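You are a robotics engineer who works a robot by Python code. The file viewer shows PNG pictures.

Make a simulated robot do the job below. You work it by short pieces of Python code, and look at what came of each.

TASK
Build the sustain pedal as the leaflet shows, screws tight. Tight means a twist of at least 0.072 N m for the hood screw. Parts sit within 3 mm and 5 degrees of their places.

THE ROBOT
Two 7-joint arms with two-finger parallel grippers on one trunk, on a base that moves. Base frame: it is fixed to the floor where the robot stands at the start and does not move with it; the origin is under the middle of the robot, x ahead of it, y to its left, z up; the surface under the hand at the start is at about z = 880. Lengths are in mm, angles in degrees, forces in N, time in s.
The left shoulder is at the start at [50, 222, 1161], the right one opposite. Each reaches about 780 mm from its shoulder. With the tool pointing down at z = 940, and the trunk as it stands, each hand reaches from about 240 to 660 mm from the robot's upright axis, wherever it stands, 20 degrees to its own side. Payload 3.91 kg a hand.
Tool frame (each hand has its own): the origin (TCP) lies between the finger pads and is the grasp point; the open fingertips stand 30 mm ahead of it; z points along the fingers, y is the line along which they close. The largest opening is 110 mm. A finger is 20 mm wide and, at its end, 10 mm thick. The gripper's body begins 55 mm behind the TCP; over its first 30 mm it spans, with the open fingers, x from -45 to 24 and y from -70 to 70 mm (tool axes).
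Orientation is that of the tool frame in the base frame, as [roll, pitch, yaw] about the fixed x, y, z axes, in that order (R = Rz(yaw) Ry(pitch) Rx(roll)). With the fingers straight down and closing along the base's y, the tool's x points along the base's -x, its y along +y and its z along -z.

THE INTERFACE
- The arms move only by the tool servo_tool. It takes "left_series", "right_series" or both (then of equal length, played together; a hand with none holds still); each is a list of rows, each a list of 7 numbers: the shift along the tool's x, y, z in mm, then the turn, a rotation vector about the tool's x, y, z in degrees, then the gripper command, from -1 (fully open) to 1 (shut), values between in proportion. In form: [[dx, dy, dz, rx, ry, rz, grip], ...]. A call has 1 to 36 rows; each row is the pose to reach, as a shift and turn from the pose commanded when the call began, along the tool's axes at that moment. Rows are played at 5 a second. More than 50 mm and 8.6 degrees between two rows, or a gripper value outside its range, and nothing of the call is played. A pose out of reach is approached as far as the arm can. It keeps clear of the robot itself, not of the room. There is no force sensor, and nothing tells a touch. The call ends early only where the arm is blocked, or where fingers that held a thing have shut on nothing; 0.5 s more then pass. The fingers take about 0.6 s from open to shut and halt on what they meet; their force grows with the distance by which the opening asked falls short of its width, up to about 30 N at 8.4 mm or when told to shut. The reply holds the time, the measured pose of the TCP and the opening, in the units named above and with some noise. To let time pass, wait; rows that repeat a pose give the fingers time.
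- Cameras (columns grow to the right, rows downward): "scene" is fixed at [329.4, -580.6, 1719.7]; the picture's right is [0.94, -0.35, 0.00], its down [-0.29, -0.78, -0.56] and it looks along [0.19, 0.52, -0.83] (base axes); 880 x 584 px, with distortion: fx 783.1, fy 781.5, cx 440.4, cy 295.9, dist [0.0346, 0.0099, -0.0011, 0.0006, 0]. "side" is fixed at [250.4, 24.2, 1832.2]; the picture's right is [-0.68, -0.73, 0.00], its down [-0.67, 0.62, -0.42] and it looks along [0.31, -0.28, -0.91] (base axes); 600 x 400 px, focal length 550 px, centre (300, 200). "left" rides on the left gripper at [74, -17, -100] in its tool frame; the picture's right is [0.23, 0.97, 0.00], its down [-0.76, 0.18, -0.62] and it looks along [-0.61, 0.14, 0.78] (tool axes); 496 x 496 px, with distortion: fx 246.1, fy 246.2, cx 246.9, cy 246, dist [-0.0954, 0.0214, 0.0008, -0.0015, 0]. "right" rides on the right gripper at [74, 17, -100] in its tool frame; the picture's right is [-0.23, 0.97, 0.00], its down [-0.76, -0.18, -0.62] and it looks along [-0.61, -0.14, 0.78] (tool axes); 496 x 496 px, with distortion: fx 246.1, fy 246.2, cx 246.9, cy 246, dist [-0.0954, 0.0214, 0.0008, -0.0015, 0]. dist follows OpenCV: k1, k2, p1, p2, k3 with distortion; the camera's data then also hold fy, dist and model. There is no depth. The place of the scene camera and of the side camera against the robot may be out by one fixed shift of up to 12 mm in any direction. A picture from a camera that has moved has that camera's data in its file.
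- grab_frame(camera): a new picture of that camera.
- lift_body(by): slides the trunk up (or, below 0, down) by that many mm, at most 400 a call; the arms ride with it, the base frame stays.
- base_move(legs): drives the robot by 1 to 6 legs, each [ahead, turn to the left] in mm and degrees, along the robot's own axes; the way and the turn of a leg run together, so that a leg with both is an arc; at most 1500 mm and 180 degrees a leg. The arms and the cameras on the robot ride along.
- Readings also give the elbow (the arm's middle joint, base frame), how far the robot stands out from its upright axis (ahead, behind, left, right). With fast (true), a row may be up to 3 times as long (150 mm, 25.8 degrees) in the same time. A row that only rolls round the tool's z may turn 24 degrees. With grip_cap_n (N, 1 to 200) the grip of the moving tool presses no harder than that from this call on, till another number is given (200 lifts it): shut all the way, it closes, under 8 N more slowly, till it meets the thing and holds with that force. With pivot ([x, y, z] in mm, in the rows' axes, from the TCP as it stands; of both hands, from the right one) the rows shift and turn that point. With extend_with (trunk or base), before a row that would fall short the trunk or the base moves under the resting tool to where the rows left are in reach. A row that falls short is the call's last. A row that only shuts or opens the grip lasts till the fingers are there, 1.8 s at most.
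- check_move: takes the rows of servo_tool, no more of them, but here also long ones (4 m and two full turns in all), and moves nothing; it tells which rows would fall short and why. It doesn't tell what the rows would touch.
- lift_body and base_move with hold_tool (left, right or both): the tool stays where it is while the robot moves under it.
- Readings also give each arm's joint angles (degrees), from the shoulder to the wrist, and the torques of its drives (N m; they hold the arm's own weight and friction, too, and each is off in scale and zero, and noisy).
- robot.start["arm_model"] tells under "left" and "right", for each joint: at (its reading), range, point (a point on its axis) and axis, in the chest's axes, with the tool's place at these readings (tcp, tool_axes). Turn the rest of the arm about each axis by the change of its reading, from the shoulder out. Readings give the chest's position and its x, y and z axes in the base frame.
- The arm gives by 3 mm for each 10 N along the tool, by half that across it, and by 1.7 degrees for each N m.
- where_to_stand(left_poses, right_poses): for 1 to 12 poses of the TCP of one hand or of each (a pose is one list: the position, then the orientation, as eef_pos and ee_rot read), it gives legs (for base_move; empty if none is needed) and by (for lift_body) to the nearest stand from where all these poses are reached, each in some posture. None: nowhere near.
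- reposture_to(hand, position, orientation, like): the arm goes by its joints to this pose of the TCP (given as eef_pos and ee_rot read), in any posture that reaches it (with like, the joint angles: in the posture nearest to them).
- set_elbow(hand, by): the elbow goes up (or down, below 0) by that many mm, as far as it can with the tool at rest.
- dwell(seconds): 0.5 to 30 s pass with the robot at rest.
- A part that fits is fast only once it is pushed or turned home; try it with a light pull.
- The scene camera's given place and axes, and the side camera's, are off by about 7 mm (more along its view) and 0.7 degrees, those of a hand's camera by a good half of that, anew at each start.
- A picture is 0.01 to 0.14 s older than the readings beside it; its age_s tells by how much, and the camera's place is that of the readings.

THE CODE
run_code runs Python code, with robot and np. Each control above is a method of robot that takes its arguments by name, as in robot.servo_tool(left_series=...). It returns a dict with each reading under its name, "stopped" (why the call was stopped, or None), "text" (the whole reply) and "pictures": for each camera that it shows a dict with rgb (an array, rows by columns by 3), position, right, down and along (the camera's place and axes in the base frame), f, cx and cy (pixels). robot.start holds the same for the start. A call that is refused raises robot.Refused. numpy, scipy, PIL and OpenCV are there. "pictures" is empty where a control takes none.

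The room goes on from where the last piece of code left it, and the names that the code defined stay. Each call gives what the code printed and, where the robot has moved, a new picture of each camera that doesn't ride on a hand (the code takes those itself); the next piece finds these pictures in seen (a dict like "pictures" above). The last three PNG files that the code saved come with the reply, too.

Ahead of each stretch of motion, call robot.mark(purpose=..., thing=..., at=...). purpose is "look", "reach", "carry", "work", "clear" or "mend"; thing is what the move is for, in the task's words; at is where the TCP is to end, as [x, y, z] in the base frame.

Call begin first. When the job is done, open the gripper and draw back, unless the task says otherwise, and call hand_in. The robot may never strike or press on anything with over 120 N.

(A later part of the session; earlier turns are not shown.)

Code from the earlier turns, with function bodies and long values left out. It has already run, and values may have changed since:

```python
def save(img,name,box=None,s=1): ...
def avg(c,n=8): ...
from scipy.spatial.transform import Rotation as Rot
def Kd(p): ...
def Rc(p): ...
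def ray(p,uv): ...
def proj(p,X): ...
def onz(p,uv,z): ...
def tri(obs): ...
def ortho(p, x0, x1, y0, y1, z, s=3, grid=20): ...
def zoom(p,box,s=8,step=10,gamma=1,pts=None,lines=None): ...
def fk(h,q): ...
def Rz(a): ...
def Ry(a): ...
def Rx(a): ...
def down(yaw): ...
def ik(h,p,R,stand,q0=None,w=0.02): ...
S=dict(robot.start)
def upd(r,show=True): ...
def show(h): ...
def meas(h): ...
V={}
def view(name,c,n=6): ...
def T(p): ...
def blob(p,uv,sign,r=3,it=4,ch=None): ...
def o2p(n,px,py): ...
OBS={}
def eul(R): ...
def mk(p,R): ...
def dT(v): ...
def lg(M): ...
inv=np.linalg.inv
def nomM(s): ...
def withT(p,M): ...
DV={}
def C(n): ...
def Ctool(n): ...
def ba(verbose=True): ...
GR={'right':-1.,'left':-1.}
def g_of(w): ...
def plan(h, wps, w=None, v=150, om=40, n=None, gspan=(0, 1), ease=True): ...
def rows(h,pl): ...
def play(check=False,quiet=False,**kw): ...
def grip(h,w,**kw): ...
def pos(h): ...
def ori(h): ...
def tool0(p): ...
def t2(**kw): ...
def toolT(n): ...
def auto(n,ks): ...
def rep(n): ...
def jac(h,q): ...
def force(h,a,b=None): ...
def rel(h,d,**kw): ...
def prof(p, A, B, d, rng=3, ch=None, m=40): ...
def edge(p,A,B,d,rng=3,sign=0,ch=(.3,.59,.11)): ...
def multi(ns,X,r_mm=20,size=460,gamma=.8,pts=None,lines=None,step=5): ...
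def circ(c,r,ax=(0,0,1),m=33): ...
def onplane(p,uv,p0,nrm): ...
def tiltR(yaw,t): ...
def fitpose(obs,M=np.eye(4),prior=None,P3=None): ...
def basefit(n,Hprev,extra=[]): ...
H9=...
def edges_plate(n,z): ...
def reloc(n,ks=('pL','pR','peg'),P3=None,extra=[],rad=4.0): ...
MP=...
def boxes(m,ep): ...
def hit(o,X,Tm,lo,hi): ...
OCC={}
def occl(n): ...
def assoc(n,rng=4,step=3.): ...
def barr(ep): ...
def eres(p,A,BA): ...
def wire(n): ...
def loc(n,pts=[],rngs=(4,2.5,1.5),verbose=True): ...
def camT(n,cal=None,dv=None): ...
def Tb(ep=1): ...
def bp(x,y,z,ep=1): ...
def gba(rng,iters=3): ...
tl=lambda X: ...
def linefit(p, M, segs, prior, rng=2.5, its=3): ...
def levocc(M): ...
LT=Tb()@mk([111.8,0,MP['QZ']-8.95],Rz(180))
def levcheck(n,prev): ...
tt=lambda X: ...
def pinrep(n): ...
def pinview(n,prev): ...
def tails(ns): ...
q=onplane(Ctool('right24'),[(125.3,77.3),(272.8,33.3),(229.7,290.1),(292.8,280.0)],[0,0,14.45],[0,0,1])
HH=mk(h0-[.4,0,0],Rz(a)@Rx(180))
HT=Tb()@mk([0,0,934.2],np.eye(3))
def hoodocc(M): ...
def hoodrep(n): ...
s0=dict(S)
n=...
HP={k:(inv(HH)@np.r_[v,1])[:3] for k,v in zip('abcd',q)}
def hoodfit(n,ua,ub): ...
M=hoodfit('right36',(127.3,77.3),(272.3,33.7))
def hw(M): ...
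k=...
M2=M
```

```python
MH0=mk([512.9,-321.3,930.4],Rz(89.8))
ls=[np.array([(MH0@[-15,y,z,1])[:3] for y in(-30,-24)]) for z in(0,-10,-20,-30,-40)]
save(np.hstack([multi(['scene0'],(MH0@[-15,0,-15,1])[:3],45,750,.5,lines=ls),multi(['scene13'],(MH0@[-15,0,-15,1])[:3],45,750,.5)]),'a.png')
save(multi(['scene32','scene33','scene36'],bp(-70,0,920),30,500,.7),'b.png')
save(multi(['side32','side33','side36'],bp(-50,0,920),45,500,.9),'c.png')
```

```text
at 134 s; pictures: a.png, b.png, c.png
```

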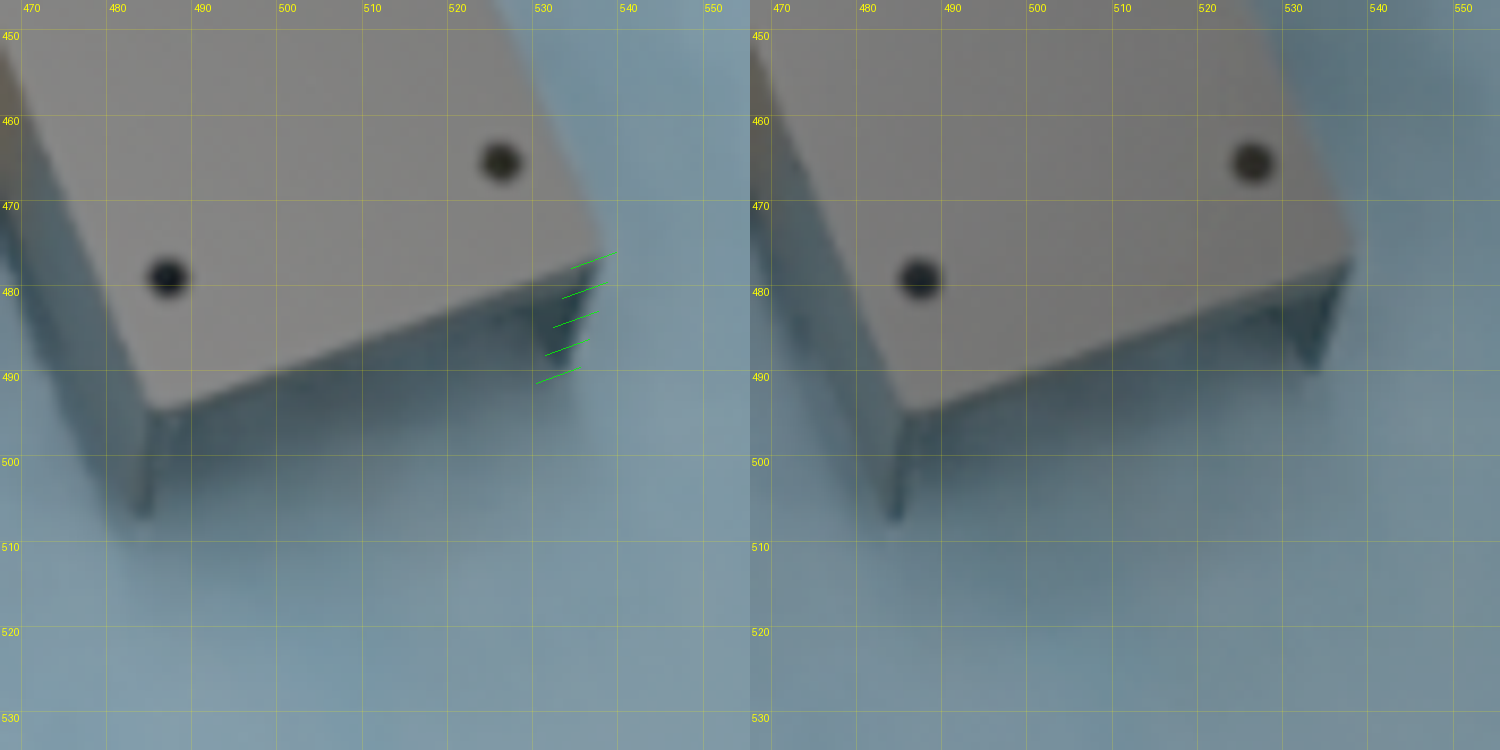

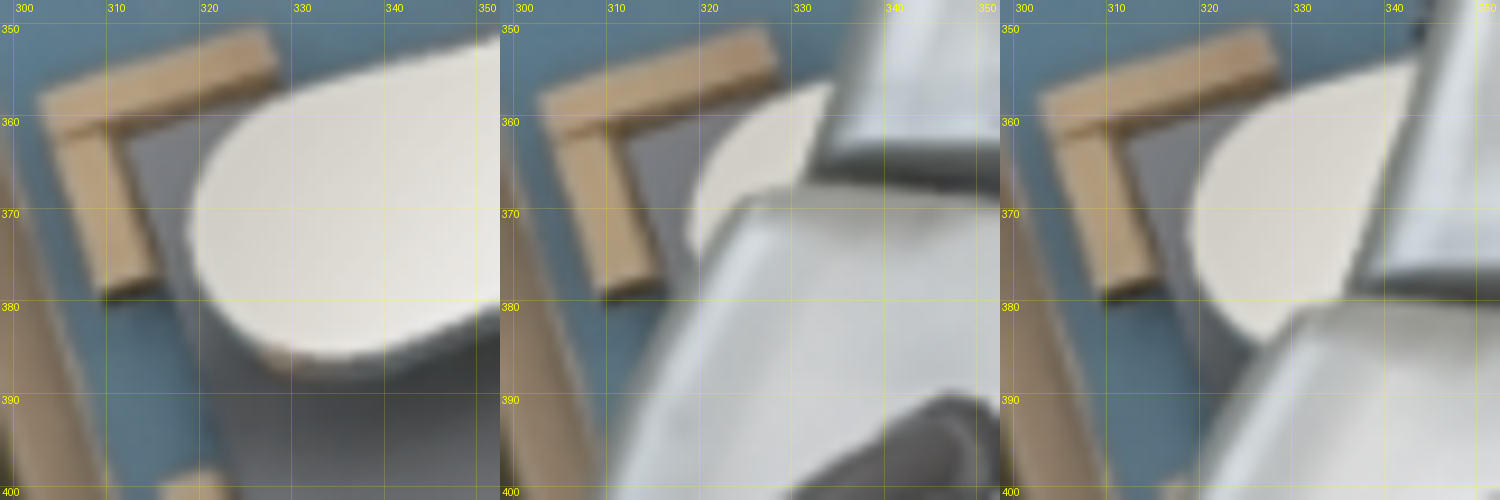

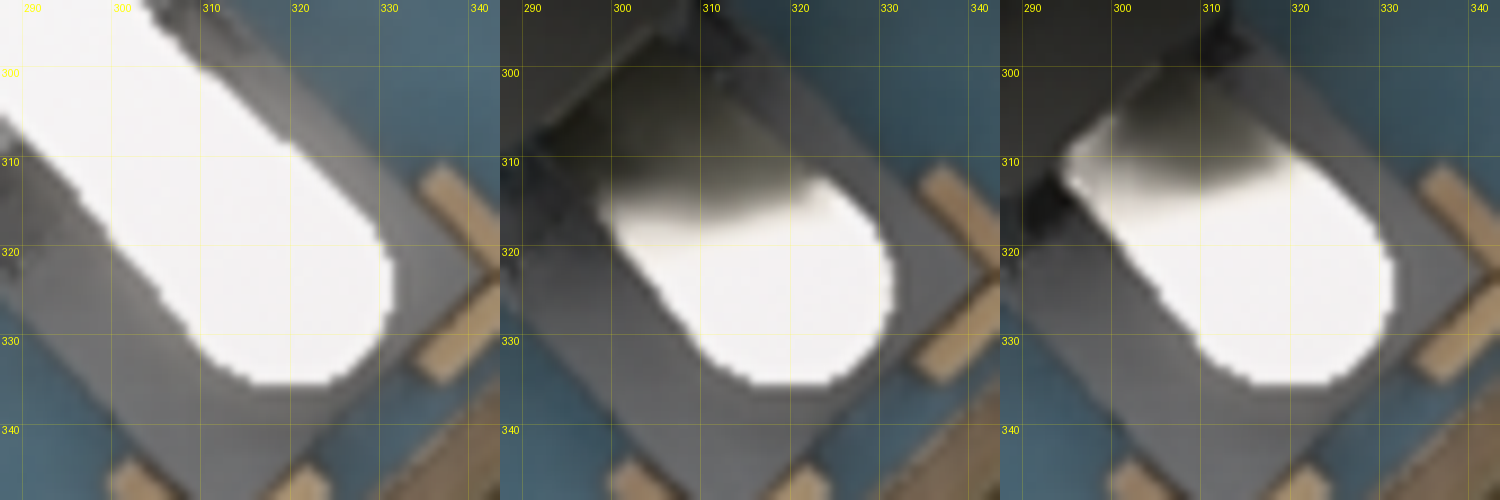

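```python
HH2=inv(toolT('right36'))@M2
HT=Tb()@mk([0.2,0,935.2],np.eye(3))
o_=np.array([.5,-1.3,-.2])
Tt=mk([0,0.1,4.5],np.eye(3))@HT@inv(HH2)
Rc_=Rot.from_rotvec(np.radians([.03,.22,-.1])).as_matrix()@Tt[:3,:3]
print(Tt[:3,3]-o_-pos('right'))
play(right=plan('right',[(Tt[:3,3]-o_,Rc_)],v=12,om=4),quiet=True);print(force('right',s0))
def hoodview(n):
    view(n,'right',4);OCC[n]=levocc(LT)+hoodocc(toolT(n)@HH);DV[n]=np.array([.8,1.2,0,0,0,0.]);loc(n);rep(n)
    return hoodfit(n,(127.3,77.3),(272.3,33.7))
M=hoodview('right37')
```

```text
[-0.35  0.26  4.94]
[-0.12  0.03 -0.24]
right37 88 rms 0.43 dv [ 1.59  1.21 -0.22 -0.08  0.03 -0.01]
right37 BA [ 486.37 -139.96  954.13] [179.93  -1.65   0.23] -meas [ 1.77 -1.36 -0.27] -cam [ 1.34 -1.44  1.  ] -cmd [ 1.52 -0.94  0.44]
[228.57 292.45] [293.03 282.34]
res [-0.3 -1.  -0.2  0.7  1.9 -0.  -0.5  0.2  0.1  0.5  0.1 -0.1  0.6 -0.3]
hood vs target [0.98 0.62 5.25] back [0.98 0.39 4.79] [-0.1  0.2 -0.1]
at 135 s; pictures: scene, side
```

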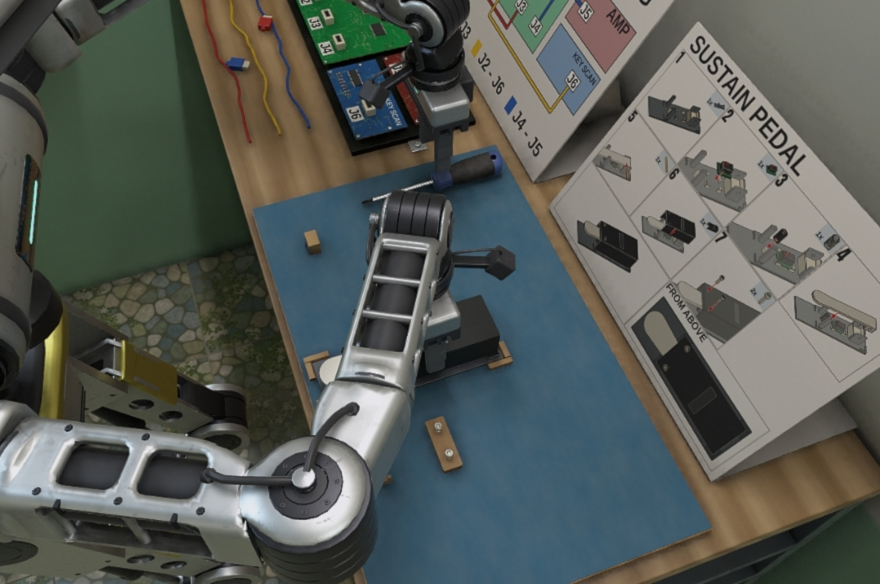

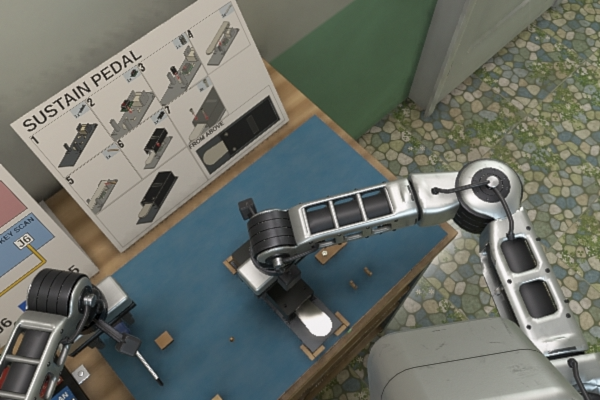

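```python
p=pos('right')
play(right=plan('right',[(p+[-.7,-.35,-.8],None),(p+[-.8,-.4,-4.6],None)],v=6),quiet=True);print(force('right',s0))
M=hoodview('right38')
```

```text
[-1.02 -0.31 -0.16]
right38 83 rms 0.55 dv [ 0.63  1.83 -0.29 -0.04 -0.   -0.06]
right38 BA [ 484.74 -141.1   950.04] [-179.98   -1.73    0.25] -meas [ 0.54 -1.8  -0.36] -cam [ 0.7  -2.16  0.37] -cmd [ 0.68 -1.68  0.95]
[229.03 293.25] [293.24 282.32]
res [-0.3 -0.8 -0.3  0.6  1.  -1.  -0.1  1.1  0.1  0.2  0.2  0.6  0.7 -0.1]
hood vs target [-0.64 -0.69  1.48] back [-0.64 -0.71  0.73] [ 0.21  0.33 -0.01]
at 137 s; pictures: scene, side
```

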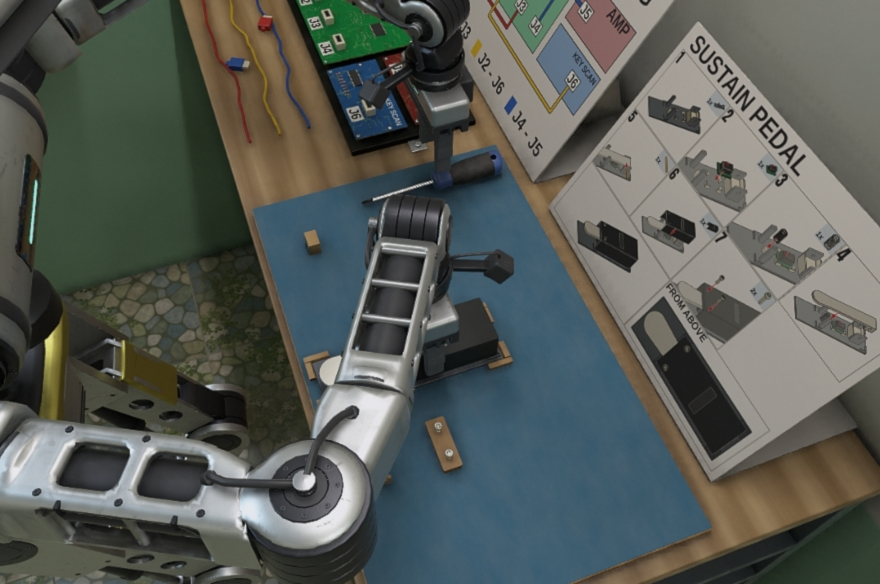

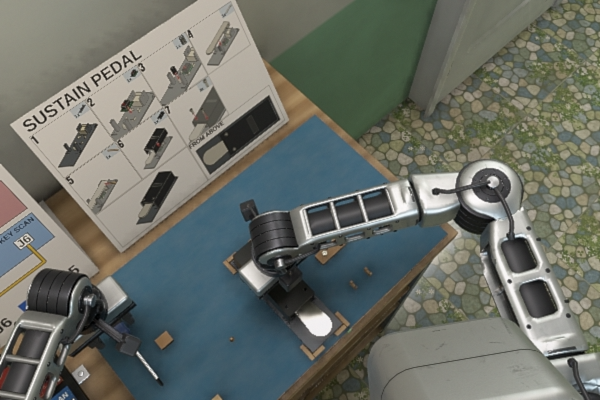

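```python
robot.mark(purpose='work',thing='hood',at=[485.5,-140.5,948.5])
rel('right',np.array([.4,.5,-2.0]),n=3,quiet=True);print(force('right',s0))
M=hoodview('right39')
```

```text
[ 1.48 -0.31 -4.  ]
right39 87 rms 0.46 dv [ 0.52  1.9  -1.04 -0.06  0.03 -0.02]
right39 BA [ 484.76 -140.81  949.92] [179.89  -1.75   0.16] -meas [ 0.56 -1.81 -0.38] -cam [ 0.73 -2.11  0.38] -cmd [ 0.31 -1.89  2.83]
[228.71 293.55] [293.45 282.3 ]
res [-0.3 -0.8 -0.3  0.5  2.1 -1.3 -0.6  1.7  0.1  0.2  0.3  0.9  0.7 -0. ]
hood vs target [-0.59 -0.37  1.52] back [-0.59 -0.59  0.6 ] [ 0.16  0.41 -0.1 ]
at 138 s; pictures: scene, side
```

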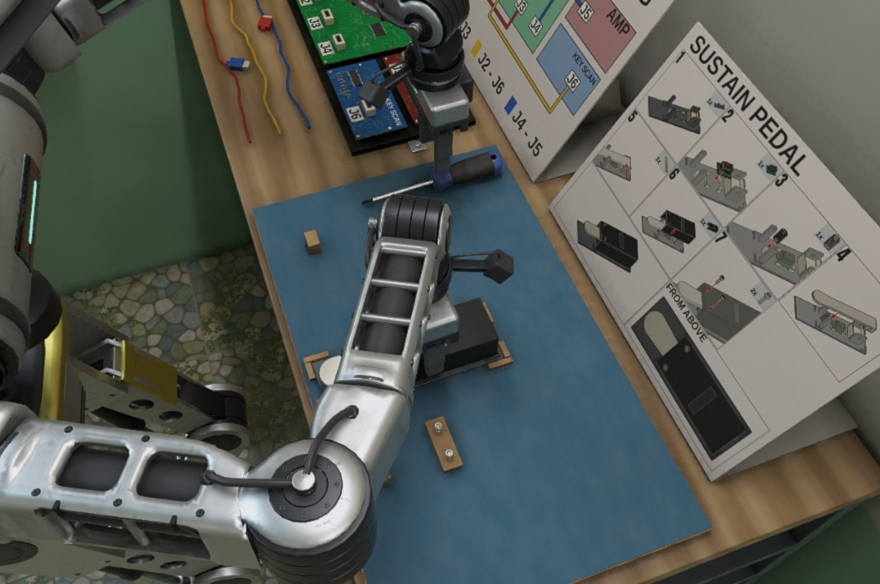

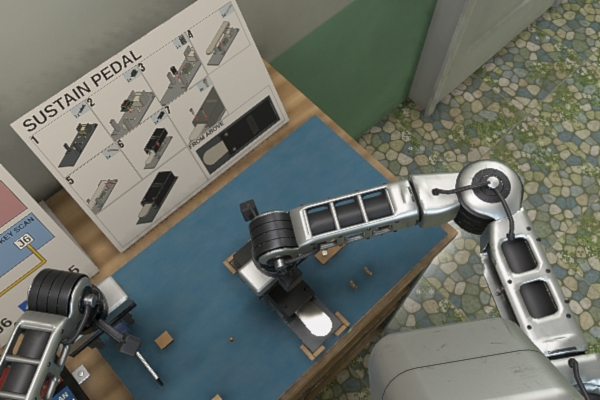

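```python
robot.mark(purpose='clear',thing='hood',at=[485,-141,985])
p=pos('right');R=ori('right')
play(right=[(mk(p+[0,0,1.8],R),g_of(56)),(mk(p+[0,0,2.2],R),g_of(72))],quiet=True)
assert S['right_width']>68
play(right=plan('right',[(p+[0,0,32],None)],v=80),quiet=True)
n='right40';view(n,'right',4);OCC[n]=levocc(LT)+hoodocc(HT);DV[n]=np.array([.8,1.2,0,0,0,0.]);loc(n);rep(n)
s1=t2(left17=(364,221.5),right33=(370,176),right18=(169.7,165.7),scene20=(437.7,425),right10=(86.5,216))
s2=t2(left17=(397.5,164.5),right18=(187.3,207),scene20=(448.5,452.5))
save(zoom(V[n],(100,0,400,320),3,20,0.6,lines=[proj(C(n),L) for L in hw(mk([0,0,.8],np.eye(3))@HT)[:1]]),'a.png')
```

```text
right40 120 rms 0.42 dv [ 1.56  1.15 -0.43 -0.16  0.03 -0.07]
right40 BA [ 485.65 -140.9   979.48] [179.83  -1.68   0.23] -meas [ 2.15 -0.8   0.48] -cam [ 1.06 -0.18  0.62] -cmd [ 1.19 -1.98  0.39]
[ 467.37 -237.32  910.35] [-1.   0.6  0.4 -0.3  0.2  0.   0.5 -0.7 -2.2 -1.8]
[ 466.59 -271.38  908.48] [-0.2 -0.1  0.   0.1 -0.1 -0. ]
at 140 s; pictures: scene, side, a.png
```

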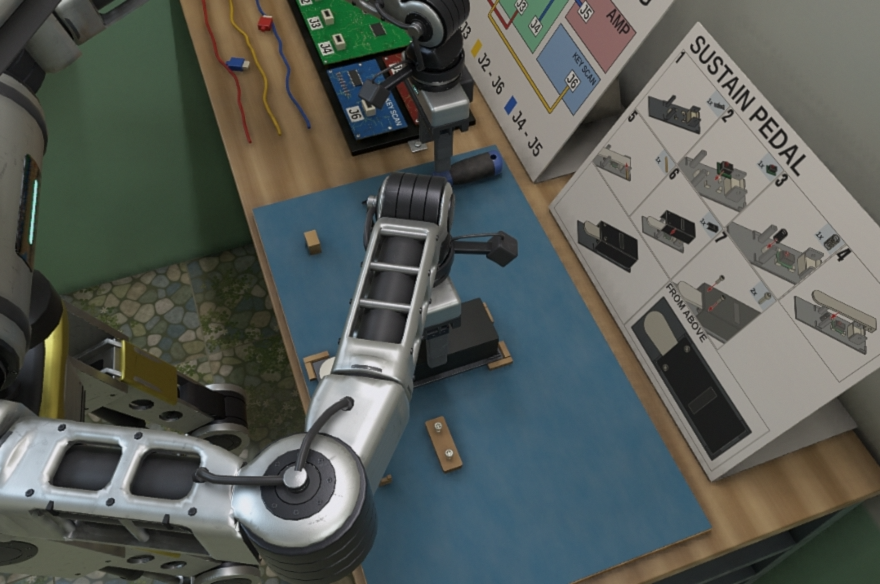

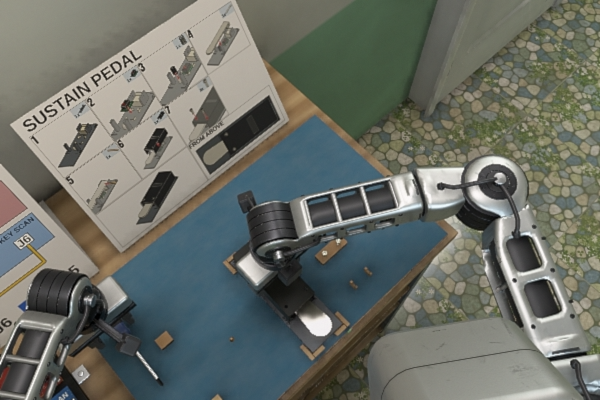

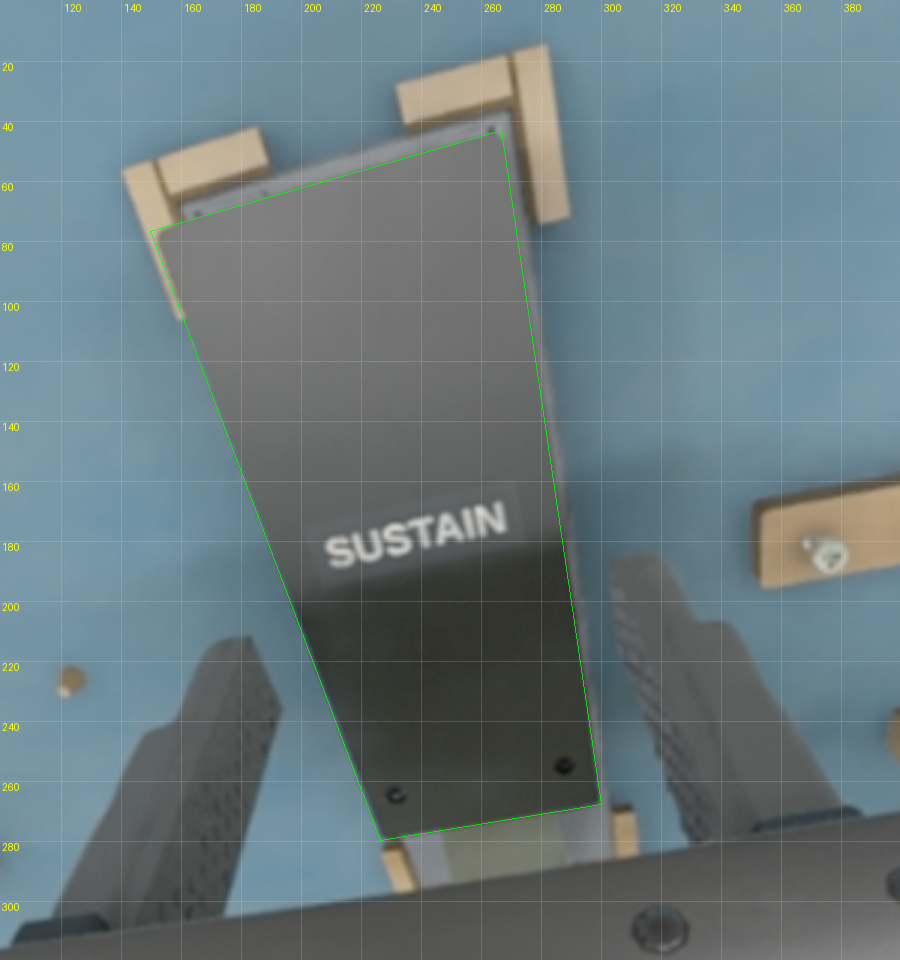

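```python
HT=Tb()@mk([0,0,936],np.eye(3))
robot.mark(purpose='reach',thing='hood screw',at=[466.7,-237,935])
play(right=plan('right',[([474,-205,980],down(58)),([466,-237,956],down(90))],v=100,om=42,w=20))
def rview(n,k=4):
    view(n,'right',k);OCC[n]=levocc(LT)+hoodocc(HT);DV[n]=np.array([.8,.8,0,0,0,0.]);loc(n);rep(n)
n='right41';rview(n,6);view('scene41','scene');view('side41','side')
save(zoom(V[n],(90,0,330,240),6,10,0.6,pts=proj(C(n),[bp(0,22,936),bp(0,-22,936)])),'a.png')
save(multi(['right10','right12','left17'],[467,-237,905],14,500,.7),'b.png')
```

```text
right t 142.5 pos [467.7, -237.4, 957.1] rot [180.0, 0.0, 89.8] w 20.4 
  q [92.0, 41.5, -95.4, 100.3, -89.3, 85.6, -39.6] tq [9.76, 0.37, 4.9, -0.13, -0.06, -0.06, -0.03] chest [43.9, -3.1, 1161.8]
  meas-cmd [ 1.7 -0.4  1.1] [-0.   0.  -0.2]
right41 86 rms 0.85 dv [ 0.44  0.6   0.19 -0.01 -0.02  0.09]
right41 BA [ 467.36 -236.72  956.61] [179.99   0.02  89.82] -meas [-0.34  0.68 -0.49] -cam [ 0.95  0.28 -1.21] -cmd [1.36 0.28 0.61]
at 142 s; pictures: scene, side, a.png, b.png
```

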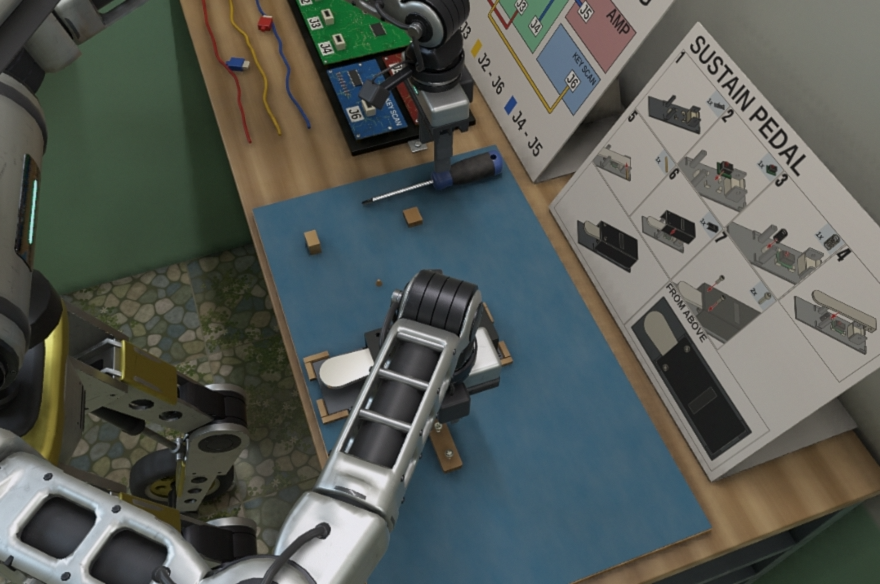

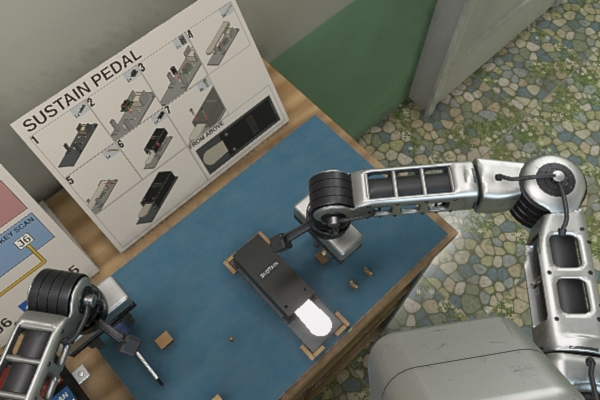

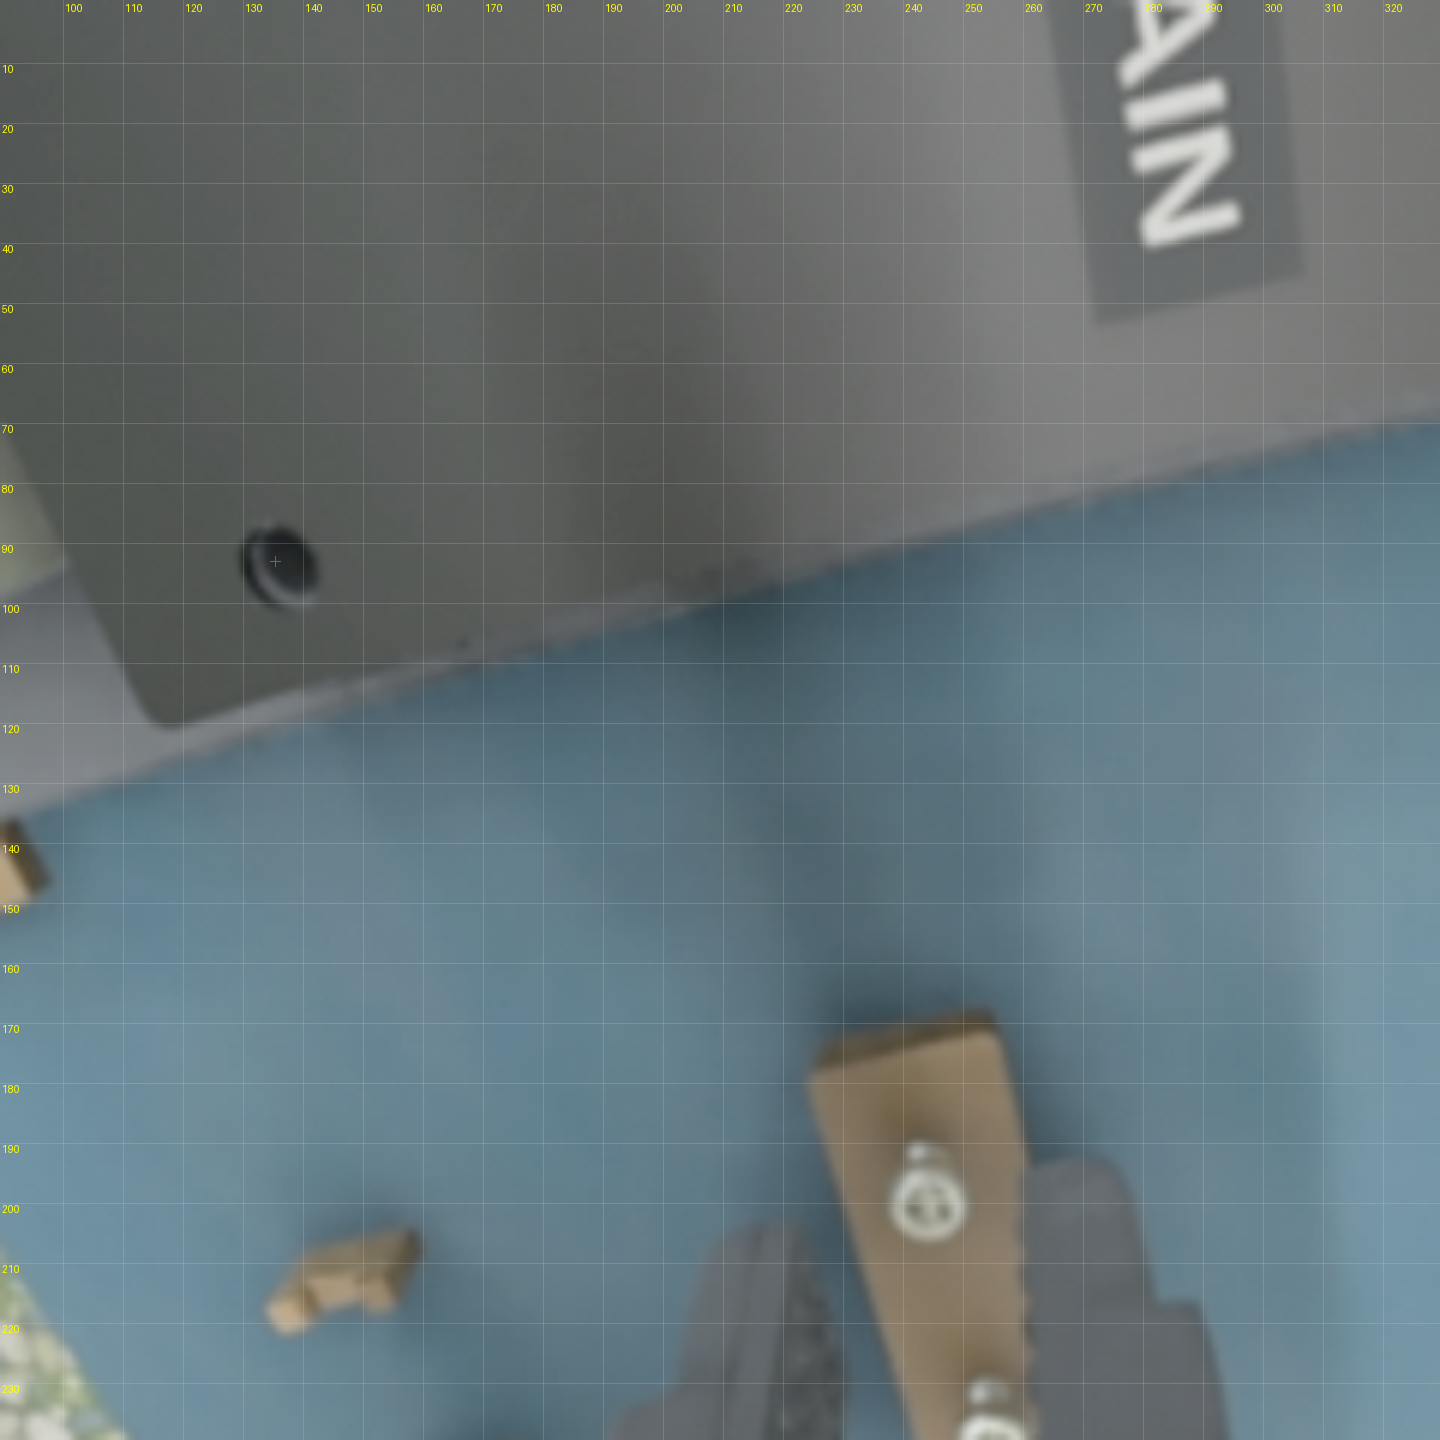

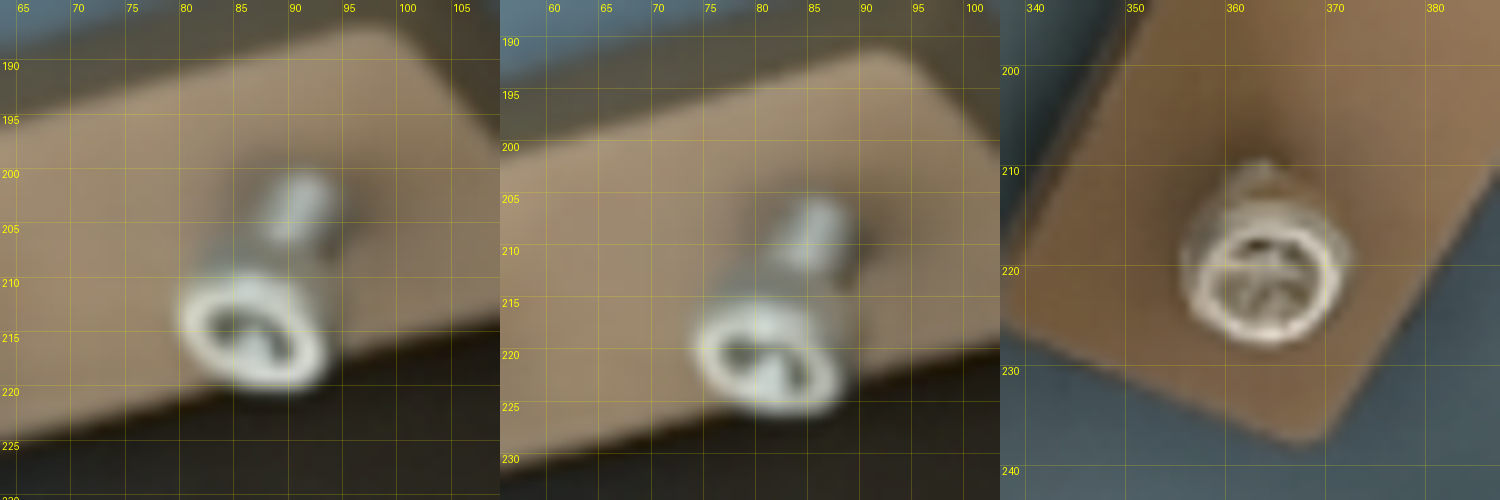

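```python
s1=t2(left17=(364.3,221.8),right41=(244.3,200.5),right18=(169.7,165.7),scene20=(437.7,425),right40=(376.3,185.3))
X=onz(C('right41'),(244.3,200.5),908.7);d=np.r_[X[:2],934.6]-toolT('right41')[:3,3];print(X,d)
p=pos('right')
play(right=plan('right',[(p+d*[1,1,.5],None),(p+d,None)],v=35,w=16),quiet=True)
n='right42';rview(n)
save(zoom(V[n],(210,180,280,250),8,10,0.7,pts=proj(Ctool(n),[[0,0,toolT(n)[2,3]-908.7]])),'a.png')
```

```text
[ 466.78 -237.53  909.4 ] [-0.2 -0.3 -0.1 -0.1 -0.1  0.   0.1 -0.   0.   0.3]
[ 466.7 -238.   908.7] [ -0.66  -1.28 -22.01]
right42 69 rms 0.93 dv [ 0.43 -0.28 -0.25 -0.04 -0.04  0.02]
right42 BA [ 465.34 -238.59  935.01] [179.98   0.06  89.85] -meas [-0.86  0.71 -0.39] -cam [ 0.34  1.37 -0.02] -cmd [ 0.   -0.31  1.02]
at 144 s; pictures: scene, side, a.png
```

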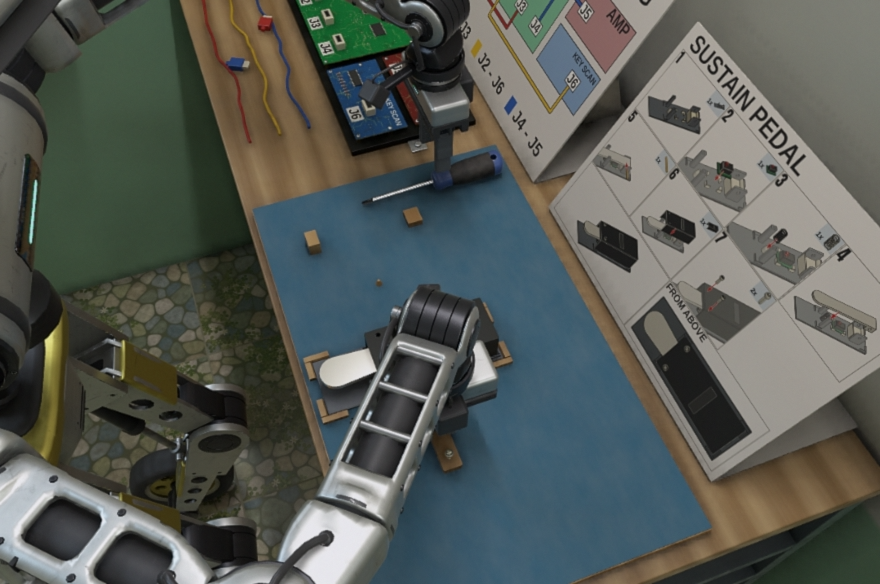

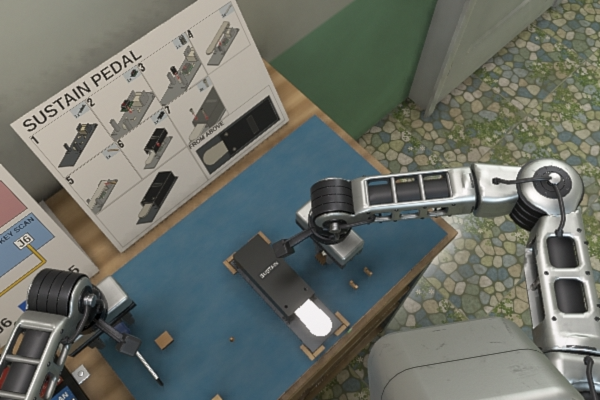

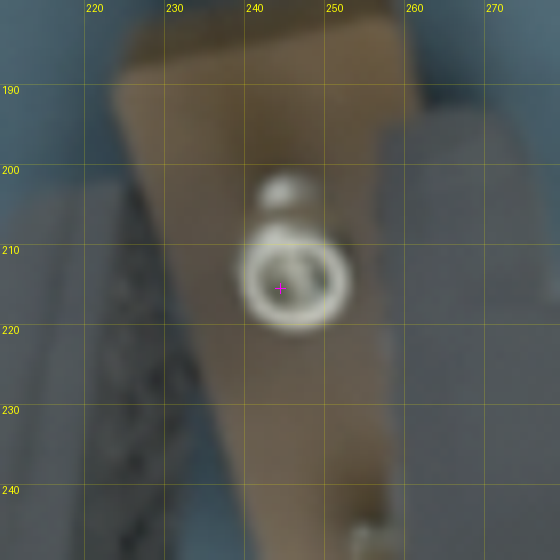

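```python
p=pos('right')+[1.0,.4,0];R=ori('right')
play(right=[(mk(p,R),GR['right']),(mk(p,R),1.)],grip_cap_n=20,quiet=True);print(S['right_width'])
n='right43';rview(n)
assert 6.5<S['right_width']<9.5
robot.mark(purpose='carry',thing='hood screw',at=[437,-118.5,972])
play(right=plan('right',[(p+[0,0,20],None)],v=30),quiet=True);print(S['right_width'])
n='right44';rview(n)
def heads(ns,box=(215,180,275,240),s=8): save(np.hstack([zoom(V[k],box,s,10,0.6,pts=proj(Ctool(k),[[0,0,26],[0,0,42]])) for k in ns]),'a.png')
heads(['right43','right44'])
view('scene44','scene');save(multi(['scene44'],(toolT(n)@[0,0,35,1])[:3],20,500,.6,pts=[(toolT(n)@[0,0,z,1])[:3] for z in(30,40,50)]),'b.png')
```

```text
8.2
right43 39 rms 0.53 dv [ 0.26 -0.08 -0.68 -0.09 -0.02  0.02]
right43 BA [ 466.36 -237.14  934.68] [179.92   0.03  89.84] -meas [ 0.06 -0.44  0.68] -cam [-0.53  0.71  0.66] -cmd [0.02 0.74 0.69]
8.1
right44 71 rms 1.02 dv [-0.24 -0.14 -0.15 -0.01 -0.02  0.06]
right44 BA [ 466.15 -238.56  953.85] [179.98   0.02  89.81] -meas [ 0.35 -0.16 -0.05] -cam [-1.    0.49  1.14] -cmd [-0.19 -0.68 -0.14]
at 146 s; pictures: scene, side, a.png, b.png
```

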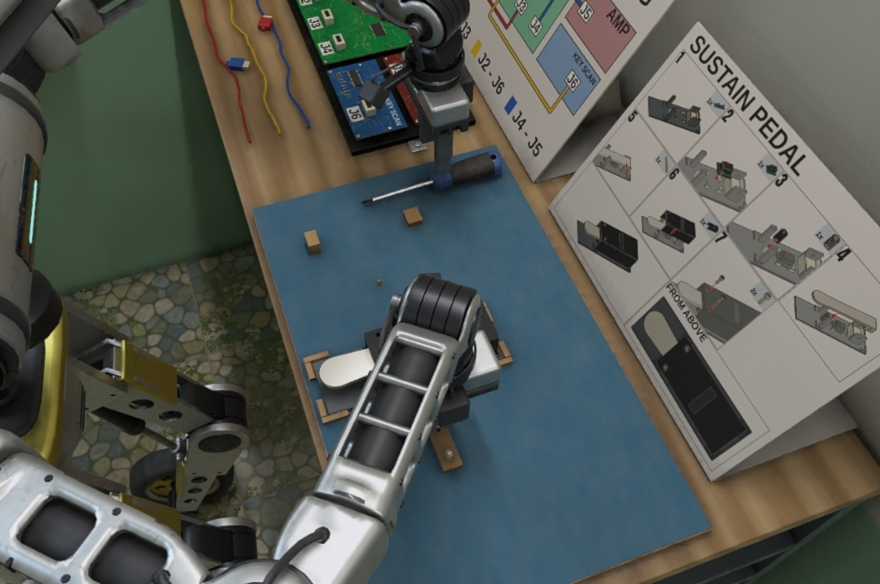

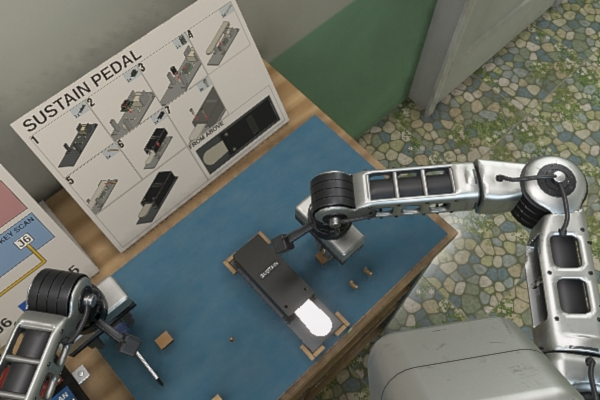

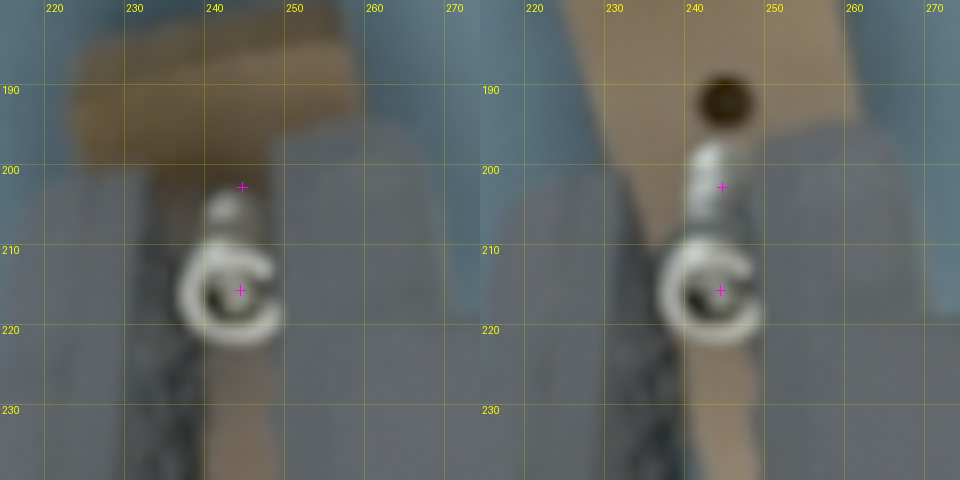

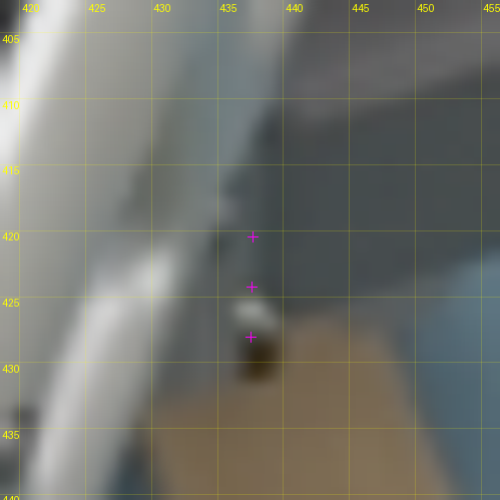

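```python
sh=onplane(Ctool('right44'),(243.3,216.3),[0,0,25.5],[0,0,1]);stp=onplane(Ctool('right44'),(244,199.5),[0,0,45.3],[0,0,1]);print(sh,stp)
for k,s_ in(('L',1),('R',-1)):
    X=bp(0,22*s_,936);print(k,[tl(onz(C(n),blob(V[n],proj(C(n),X),-1,2.5),936)) for n in('side41',)],tl(onz(C('right40'),(231.5,264.8) if s_>0 else (287.7,255),936)))
print(tl(onz(C('right41'),(136,94),936)))
hL=bp(-.3,21.7,936);hR=bp(-.3,-22.2,936)
Rs_=down(195);tg=hL+[0,0,4]-Rs_@stp;print(tg)
p=pos('right')
play(right=plan('right',[(p+[-2,10,35],down(105)),([447,-160,1002],down(160)),(tg+[0,0,10],down(192)),(tg+[0,1,0],Rs_)],v=90,om=41))
n='right45';rview(n)
def scr(n):
    X=(toolT(n)@np.r_[stp,1])[:3];print('tip local',tl(X));return X
X=scr(n)
save(zoom(V[n],(90,0,350,260),5,10,0.6,pts=proj(C(n),[hL,hR,X]),lines=wire(n)),'a.png')
```

```text
[ 0.15 -0.69 25.5 ] [ 0.81 -0.34 45.3 ]
L [array([ -0.14,  21.91, 936.  ])] [ -0.14  21.59 936.  ]
R [array([ -0.01, -21.34, 936.  ])] [  0.01 -22.22 936.  ]
[  0.04 -22.42 936.  ]
[ 437.35 -118.17  985.3 ]
right t 149.4 pos [437.8, -118.4, 984.4] rot [-179.8, 0.0, -165.0] w 8.1 
  q [92.7, 25.8, -90.5, 103.6, -87.5, 90.2, -125.5] tq [10.02, 0.05, 4.83, -0.53, -0.02, -0.05, -0.01] chest [43.9, -3.1, 1161.3]
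  meas-cmd [ 0.45 -1.23 -0.9 ] [-0.19 -0.05  0.  ]
right45 122 rms 0.46 dv [ 1.08 -1.37 -0.67  0.07  0.    0.04]
right45 BA [ 437.12 -119.32  985.54] [-179.81   -0.   -165.08] -meas [-0.68 -0.92  1.14] -cam [-1.64 -1.88  0.59] -cmd [-0.23 -2.15  0.24]
tip local [ -0.5   20.41 940.24]
at 149 s; pictures: scene, side, a.png
```

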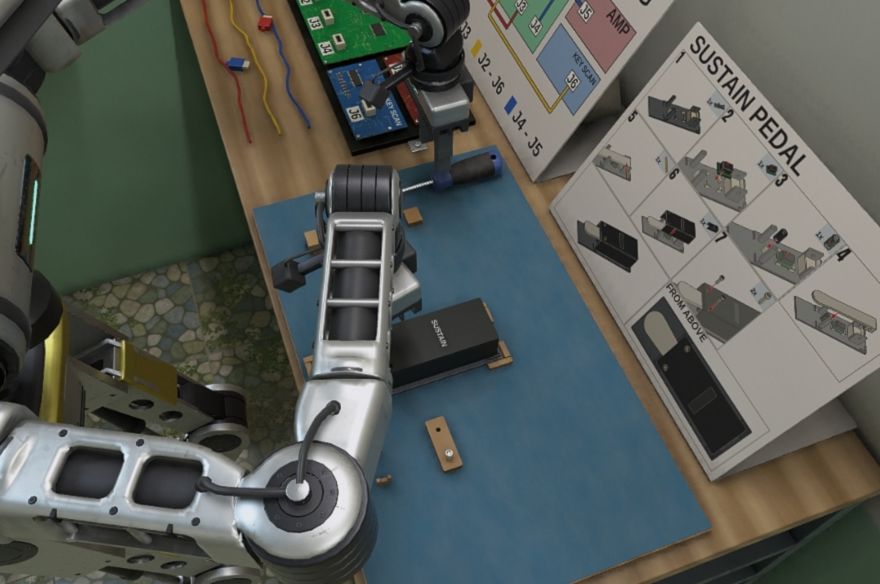

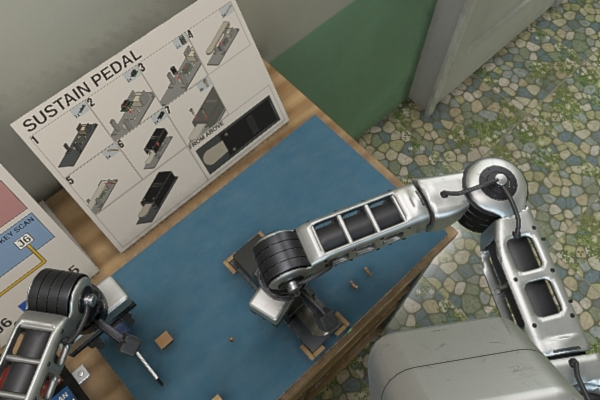

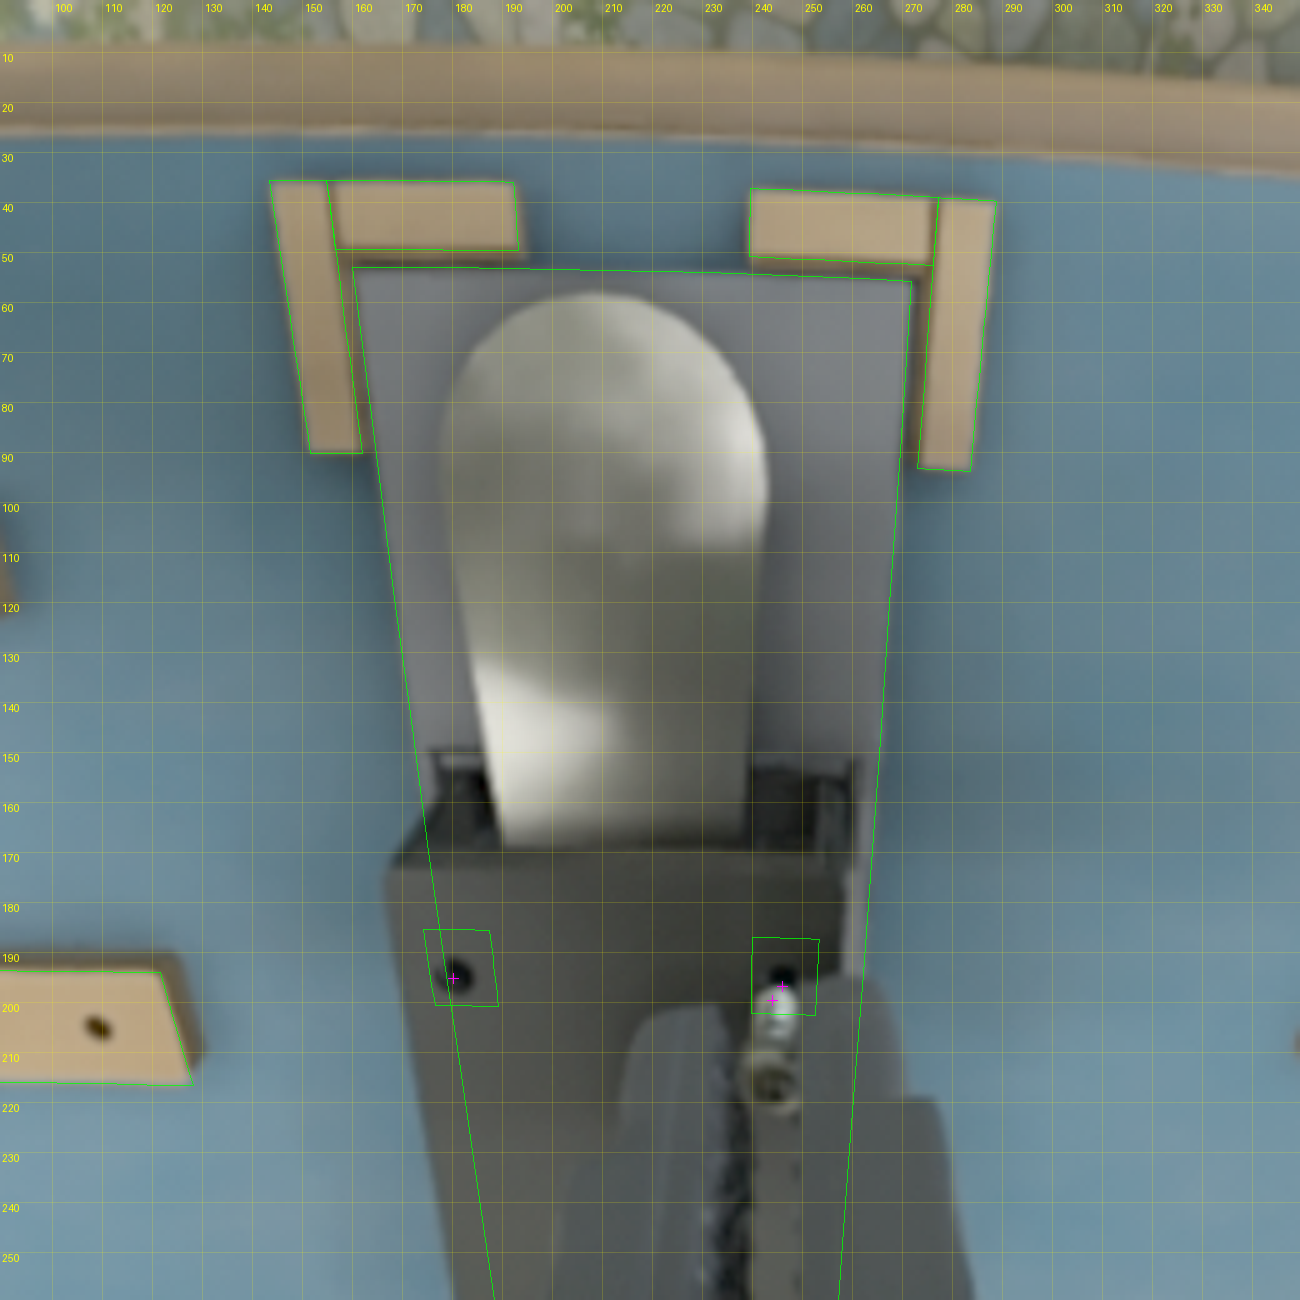

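```python
stp=np.array([.75,0.05,45.3]);s0=dict(S)
rel('right',np.array([.3,.9,-3.4]),v=8,quiet=True)
n='right46';rview(n);X=scr(n);print(force('right',s0))
def tipz(ns,H): save(np.hstack([zoom(V[k],(228,183,262,227),14,5,0.5,lines=[proj(C(k),circ(H,2.5))]) for k in ns]),'a.png')
tipz(['right45','right46'],hL)
```

```text
right46 118 rms 0.43 dv [ 1.48 -1.21  0.26  0.07 -0.02  0.14]
right46 BA [ 436.9  -117.95  982.39] [-179.82    0.07 -165.2 ] -meas [-0.7  -1.75 -1.01] -cam [-2.66 -0.9  -0.27] -cmd [-0.76 -1.68  0.49]
tip local [ -0.71  22.19 937.09]
[ 0.2   0.15 -0.56]
at 150 s; pictures: scene, side, a.png
```

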